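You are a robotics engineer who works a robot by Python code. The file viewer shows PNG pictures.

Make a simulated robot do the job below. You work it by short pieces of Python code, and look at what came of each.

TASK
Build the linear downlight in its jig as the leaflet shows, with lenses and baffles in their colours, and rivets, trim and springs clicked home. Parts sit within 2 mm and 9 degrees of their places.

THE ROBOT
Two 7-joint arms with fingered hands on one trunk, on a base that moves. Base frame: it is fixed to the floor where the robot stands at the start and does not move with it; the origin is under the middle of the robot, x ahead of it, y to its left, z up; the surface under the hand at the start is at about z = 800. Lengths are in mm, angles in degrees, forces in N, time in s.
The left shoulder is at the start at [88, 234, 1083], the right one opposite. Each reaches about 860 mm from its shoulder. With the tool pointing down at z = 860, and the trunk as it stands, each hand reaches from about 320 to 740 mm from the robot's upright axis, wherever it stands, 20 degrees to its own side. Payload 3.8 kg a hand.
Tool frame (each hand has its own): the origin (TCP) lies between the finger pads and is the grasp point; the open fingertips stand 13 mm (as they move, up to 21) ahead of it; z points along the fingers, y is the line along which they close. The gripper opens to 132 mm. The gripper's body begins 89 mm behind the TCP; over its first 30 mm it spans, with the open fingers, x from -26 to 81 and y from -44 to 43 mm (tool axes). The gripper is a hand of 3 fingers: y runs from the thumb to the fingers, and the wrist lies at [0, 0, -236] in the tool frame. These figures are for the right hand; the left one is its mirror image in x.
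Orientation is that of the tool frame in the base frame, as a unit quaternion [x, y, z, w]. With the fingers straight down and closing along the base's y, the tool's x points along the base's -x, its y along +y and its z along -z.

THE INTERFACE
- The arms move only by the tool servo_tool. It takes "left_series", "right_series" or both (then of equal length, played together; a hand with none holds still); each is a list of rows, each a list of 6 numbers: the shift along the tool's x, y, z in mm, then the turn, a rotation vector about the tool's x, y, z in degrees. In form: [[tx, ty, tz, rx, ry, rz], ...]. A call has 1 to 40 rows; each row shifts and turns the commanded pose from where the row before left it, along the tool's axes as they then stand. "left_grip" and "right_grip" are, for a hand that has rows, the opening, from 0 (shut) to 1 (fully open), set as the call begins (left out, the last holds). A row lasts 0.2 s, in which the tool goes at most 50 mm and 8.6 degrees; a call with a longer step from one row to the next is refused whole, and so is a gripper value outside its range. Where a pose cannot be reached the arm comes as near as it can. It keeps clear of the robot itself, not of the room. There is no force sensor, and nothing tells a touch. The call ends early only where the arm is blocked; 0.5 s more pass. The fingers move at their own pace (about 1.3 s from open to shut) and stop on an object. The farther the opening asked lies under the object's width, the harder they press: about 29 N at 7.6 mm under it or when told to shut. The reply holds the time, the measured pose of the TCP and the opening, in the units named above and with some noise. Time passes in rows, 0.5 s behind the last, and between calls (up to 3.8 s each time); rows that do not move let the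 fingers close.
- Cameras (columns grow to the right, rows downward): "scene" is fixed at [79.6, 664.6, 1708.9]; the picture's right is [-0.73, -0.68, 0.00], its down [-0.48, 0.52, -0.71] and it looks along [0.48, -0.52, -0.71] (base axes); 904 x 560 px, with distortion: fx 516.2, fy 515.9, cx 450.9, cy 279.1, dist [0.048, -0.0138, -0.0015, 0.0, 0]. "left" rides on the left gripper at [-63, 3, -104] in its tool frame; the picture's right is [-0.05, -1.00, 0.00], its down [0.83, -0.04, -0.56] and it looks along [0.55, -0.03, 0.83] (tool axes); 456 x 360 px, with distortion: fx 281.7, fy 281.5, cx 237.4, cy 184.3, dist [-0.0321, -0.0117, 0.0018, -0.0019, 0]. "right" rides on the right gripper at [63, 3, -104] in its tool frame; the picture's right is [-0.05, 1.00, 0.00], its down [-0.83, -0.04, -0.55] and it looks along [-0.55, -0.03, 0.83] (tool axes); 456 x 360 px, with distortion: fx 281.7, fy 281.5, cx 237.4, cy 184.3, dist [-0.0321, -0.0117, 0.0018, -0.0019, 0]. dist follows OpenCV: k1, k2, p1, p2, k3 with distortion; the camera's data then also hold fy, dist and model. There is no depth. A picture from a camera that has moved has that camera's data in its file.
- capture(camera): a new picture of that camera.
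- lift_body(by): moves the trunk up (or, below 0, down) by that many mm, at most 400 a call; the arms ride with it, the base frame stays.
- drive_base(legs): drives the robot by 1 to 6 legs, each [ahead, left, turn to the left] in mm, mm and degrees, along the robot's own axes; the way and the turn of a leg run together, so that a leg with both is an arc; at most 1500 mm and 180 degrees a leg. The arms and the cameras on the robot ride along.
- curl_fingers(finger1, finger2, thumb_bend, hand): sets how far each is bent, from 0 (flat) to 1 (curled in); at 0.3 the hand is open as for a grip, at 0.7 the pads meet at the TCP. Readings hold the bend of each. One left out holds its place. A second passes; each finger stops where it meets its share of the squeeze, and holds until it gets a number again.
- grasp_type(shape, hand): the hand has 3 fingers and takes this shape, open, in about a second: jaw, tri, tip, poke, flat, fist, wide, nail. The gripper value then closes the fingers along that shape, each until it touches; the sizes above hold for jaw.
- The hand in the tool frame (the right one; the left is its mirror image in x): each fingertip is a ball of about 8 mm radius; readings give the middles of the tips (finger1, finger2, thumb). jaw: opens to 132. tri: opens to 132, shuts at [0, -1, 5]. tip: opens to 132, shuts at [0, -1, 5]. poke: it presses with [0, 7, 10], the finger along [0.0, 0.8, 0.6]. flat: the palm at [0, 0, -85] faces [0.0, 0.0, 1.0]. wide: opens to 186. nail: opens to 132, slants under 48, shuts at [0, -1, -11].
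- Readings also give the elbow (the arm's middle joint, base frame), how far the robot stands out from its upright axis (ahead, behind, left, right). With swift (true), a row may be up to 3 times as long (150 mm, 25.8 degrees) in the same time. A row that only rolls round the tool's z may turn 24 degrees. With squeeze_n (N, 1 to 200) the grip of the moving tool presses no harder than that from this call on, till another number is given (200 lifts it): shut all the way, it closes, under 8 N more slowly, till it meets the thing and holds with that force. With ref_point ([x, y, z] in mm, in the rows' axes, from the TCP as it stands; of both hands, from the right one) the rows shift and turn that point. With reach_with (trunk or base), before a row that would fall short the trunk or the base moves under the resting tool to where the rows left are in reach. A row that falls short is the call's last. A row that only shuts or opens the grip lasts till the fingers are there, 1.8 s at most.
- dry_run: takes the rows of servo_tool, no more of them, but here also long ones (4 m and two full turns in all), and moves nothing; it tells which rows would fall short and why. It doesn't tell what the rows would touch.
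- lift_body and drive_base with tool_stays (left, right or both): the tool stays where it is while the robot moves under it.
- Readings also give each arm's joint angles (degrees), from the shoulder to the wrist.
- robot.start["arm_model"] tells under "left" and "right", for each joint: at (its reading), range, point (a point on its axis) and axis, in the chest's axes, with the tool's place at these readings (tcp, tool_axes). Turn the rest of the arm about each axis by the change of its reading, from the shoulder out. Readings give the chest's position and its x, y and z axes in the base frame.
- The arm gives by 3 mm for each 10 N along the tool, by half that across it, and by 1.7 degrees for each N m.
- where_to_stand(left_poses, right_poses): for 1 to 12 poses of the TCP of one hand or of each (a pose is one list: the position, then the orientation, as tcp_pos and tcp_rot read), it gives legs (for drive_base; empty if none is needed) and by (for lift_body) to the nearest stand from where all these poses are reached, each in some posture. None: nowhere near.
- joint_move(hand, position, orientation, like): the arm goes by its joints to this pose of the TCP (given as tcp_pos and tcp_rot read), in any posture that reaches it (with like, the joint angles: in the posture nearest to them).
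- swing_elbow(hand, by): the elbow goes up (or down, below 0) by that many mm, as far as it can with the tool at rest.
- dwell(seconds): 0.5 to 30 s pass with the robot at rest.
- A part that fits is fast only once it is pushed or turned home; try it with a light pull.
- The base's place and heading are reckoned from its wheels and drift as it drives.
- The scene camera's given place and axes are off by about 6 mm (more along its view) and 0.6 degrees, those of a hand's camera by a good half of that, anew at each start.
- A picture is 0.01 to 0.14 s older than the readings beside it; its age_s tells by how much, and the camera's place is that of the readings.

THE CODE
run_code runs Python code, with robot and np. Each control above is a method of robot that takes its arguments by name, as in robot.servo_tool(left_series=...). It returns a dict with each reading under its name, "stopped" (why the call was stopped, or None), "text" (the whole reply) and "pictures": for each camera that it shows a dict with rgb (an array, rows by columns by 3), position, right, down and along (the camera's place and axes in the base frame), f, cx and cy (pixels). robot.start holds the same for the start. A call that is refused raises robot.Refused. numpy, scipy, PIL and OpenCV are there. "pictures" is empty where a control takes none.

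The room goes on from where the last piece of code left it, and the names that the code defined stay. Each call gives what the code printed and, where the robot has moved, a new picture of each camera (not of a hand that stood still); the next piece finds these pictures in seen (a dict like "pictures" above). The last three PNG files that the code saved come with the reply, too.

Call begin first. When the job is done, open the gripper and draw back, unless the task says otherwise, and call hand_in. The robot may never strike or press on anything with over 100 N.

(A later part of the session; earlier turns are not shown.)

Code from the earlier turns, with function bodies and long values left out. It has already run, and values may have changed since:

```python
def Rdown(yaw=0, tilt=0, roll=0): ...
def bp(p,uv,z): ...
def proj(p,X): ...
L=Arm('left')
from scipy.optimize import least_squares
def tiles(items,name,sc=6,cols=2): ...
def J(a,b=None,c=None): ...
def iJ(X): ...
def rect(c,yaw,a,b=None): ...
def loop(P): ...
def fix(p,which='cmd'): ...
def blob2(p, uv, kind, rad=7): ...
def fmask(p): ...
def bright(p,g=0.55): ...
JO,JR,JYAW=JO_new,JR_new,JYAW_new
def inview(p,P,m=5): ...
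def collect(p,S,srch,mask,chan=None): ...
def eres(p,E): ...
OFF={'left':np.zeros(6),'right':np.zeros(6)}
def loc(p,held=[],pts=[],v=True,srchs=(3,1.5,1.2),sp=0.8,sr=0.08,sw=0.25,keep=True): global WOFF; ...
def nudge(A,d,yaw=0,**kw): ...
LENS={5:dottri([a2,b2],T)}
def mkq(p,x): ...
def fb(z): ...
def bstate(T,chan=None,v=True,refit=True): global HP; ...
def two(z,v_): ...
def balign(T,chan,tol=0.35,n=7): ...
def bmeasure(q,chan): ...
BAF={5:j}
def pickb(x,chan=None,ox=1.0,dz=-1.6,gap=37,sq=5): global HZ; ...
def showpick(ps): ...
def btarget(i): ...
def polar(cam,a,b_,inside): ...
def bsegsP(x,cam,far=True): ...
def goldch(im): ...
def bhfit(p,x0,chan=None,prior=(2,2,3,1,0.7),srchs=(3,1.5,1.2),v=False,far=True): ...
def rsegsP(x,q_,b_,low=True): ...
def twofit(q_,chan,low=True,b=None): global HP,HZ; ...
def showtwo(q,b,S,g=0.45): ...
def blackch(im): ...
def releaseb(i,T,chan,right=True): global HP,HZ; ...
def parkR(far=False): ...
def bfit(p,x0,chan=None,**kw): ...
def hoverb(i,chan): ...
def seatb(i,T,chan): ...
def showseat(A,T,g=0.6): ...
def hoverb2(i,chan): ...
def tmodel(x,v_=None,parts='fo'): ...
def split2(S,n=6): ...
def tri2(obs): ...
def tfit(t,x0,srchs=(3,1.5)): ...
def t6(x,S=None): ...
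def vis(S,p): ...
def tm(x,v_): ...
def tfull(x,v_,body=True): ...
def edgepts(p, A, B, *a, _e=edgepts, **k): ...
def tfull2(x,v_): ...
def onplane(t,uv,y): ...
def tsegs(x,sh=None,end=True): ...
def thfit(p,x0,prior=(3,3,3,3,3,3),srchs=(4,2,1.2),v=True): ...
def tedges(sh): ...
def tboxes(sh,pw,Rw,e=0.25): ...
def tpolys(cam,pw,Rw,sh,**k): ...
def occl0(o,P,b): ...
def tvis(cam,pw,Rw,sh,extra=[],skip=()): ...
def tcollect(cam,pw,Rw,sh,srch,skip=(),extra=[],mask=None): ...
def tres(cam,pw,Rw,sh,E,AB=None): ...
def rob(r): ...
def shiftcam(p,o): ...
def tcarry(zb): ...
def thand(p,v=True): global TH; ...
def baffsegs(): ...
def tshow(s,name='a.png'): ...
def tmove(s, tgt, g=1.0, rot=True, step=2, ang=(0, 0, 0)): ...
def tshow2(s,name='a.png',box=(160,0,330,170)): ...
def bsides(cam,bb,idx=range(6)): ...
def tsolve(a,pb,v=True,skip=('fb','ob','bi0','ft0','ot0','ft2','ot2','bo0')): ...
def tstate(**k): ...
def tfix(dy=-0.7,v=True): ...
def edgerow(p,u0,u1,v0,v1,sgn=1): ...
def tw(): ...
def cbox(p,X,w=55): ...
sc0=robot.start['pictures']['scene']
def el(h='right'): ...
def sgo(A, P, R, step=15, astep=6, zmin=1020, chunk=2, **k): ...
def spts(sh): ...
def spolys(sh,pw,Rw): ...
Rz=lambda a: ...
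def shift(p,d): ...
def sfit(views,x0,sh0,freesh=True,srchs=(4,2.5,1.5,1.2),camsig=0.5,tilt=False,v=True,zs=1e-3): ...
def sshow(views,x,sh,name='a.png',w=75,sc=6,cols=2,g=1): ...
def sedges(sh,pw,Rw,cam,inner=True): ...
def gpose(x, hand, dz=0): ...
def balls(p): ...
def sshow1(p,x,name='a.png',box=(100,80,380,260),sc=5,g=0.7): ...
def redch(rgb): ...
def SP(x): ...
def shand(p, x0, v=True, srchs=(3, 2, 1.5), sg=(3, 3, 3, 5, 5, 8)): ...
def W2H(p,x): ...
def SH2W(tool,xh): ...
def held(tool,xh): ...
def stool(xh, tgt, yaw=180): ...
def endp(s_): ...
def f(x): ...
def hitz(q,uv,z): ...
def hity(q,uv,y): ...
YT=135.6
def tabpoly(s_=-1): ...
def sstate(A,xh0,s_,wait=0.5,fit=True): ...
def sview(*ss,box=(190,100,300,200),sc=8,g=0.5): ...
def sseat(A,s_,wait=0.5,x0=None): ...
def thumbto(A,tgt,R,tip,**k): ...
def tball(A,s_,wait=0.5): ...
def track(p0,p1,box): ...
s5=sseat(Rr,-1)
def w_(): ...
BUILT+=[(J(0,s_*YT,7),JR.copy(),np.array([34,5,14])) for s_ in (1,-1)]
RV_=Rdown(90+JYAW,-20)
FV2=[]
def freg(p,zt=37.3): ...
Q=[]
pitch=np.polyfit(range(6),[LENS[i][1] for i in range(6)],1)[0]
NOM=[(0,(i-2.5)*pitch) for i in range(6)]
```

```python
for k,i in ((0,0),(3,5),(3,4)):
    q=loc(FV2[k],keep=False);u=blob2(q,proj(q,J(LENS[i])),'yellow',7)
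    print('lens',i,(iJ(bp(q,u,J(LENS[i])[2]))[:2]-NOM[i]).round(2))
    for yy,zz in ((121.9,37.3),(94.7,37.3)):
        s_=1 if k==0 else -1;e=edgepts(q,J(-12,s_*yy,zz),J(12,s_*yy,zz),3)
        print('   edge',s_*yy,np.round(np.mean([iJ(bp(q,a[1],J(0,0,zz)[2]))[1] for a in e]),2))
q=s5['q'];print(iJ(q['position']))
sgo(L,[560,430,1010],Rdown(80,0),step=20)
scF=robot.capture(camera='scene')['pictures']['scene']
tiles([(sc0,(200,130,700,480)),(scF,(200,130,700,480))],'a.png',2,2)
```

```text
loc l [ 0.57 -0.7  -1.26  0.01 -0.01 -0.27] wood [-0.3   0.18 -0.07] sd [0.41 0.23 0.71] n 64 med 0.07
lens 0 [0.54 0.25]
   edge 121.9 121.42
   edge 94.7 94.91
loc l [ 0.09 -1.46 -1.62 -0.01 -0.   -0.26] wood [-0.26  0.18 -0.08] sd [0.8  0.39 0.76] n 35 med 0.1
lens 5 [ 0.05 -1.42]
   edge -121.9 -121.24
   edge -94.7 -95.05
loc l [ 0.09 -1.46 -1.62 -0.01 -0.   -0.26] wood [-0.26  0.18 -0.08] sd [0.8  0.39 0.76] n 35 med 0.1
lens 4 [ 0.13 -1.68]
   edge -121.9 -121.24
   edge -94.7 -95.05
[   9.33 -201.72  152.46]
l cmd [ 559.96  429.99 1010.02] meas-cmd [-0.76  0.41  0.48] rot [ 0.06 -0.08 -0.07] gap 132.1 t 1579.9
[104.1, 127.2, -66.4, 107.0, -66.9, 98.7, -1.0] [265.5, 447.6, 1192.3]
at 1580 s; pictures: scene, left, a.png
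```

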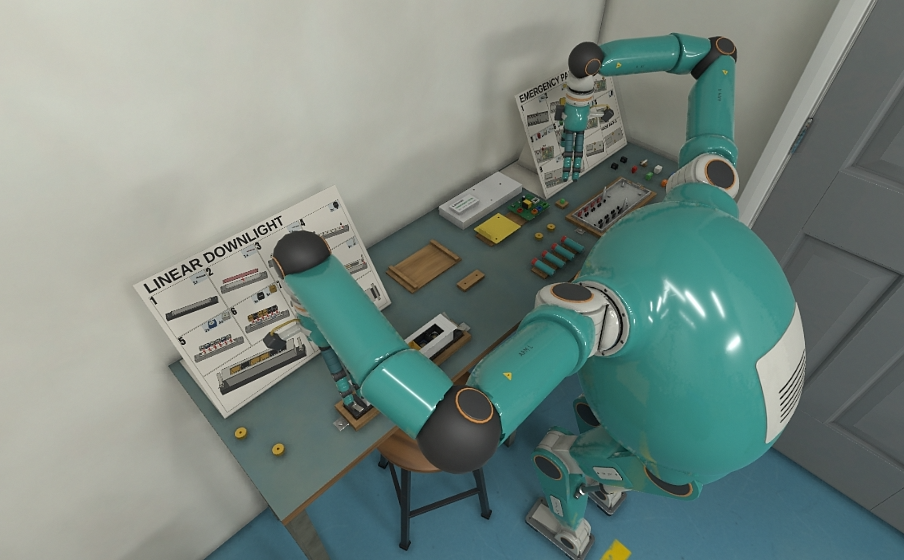

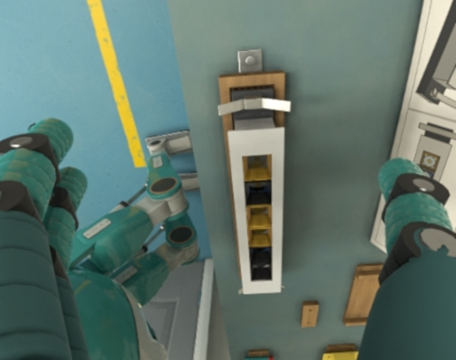

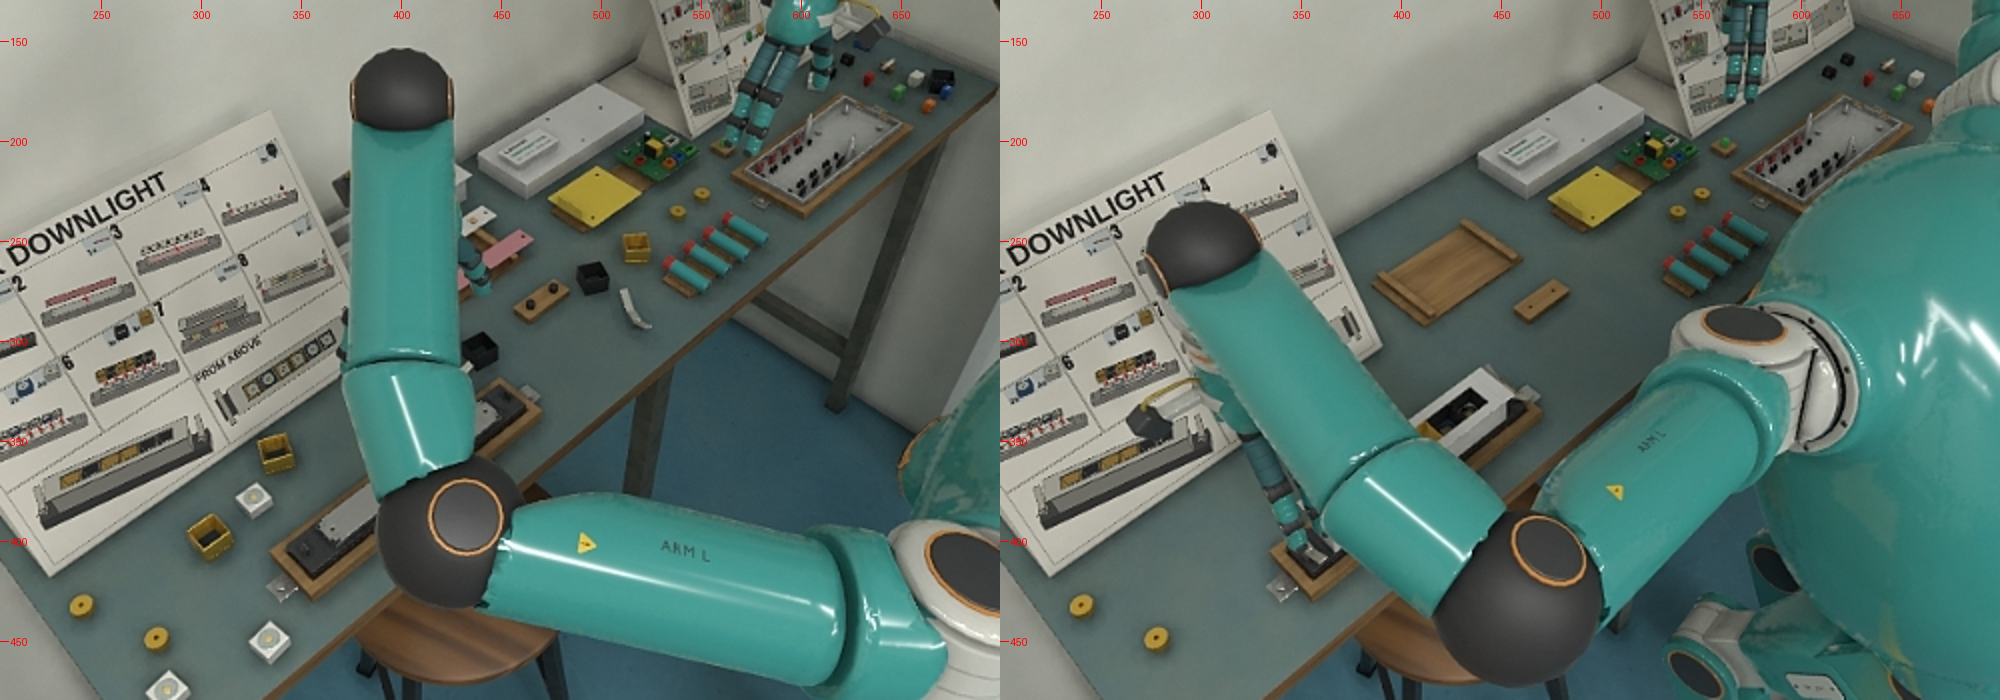

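Request:
hand_in()

```text
Handed in.
```

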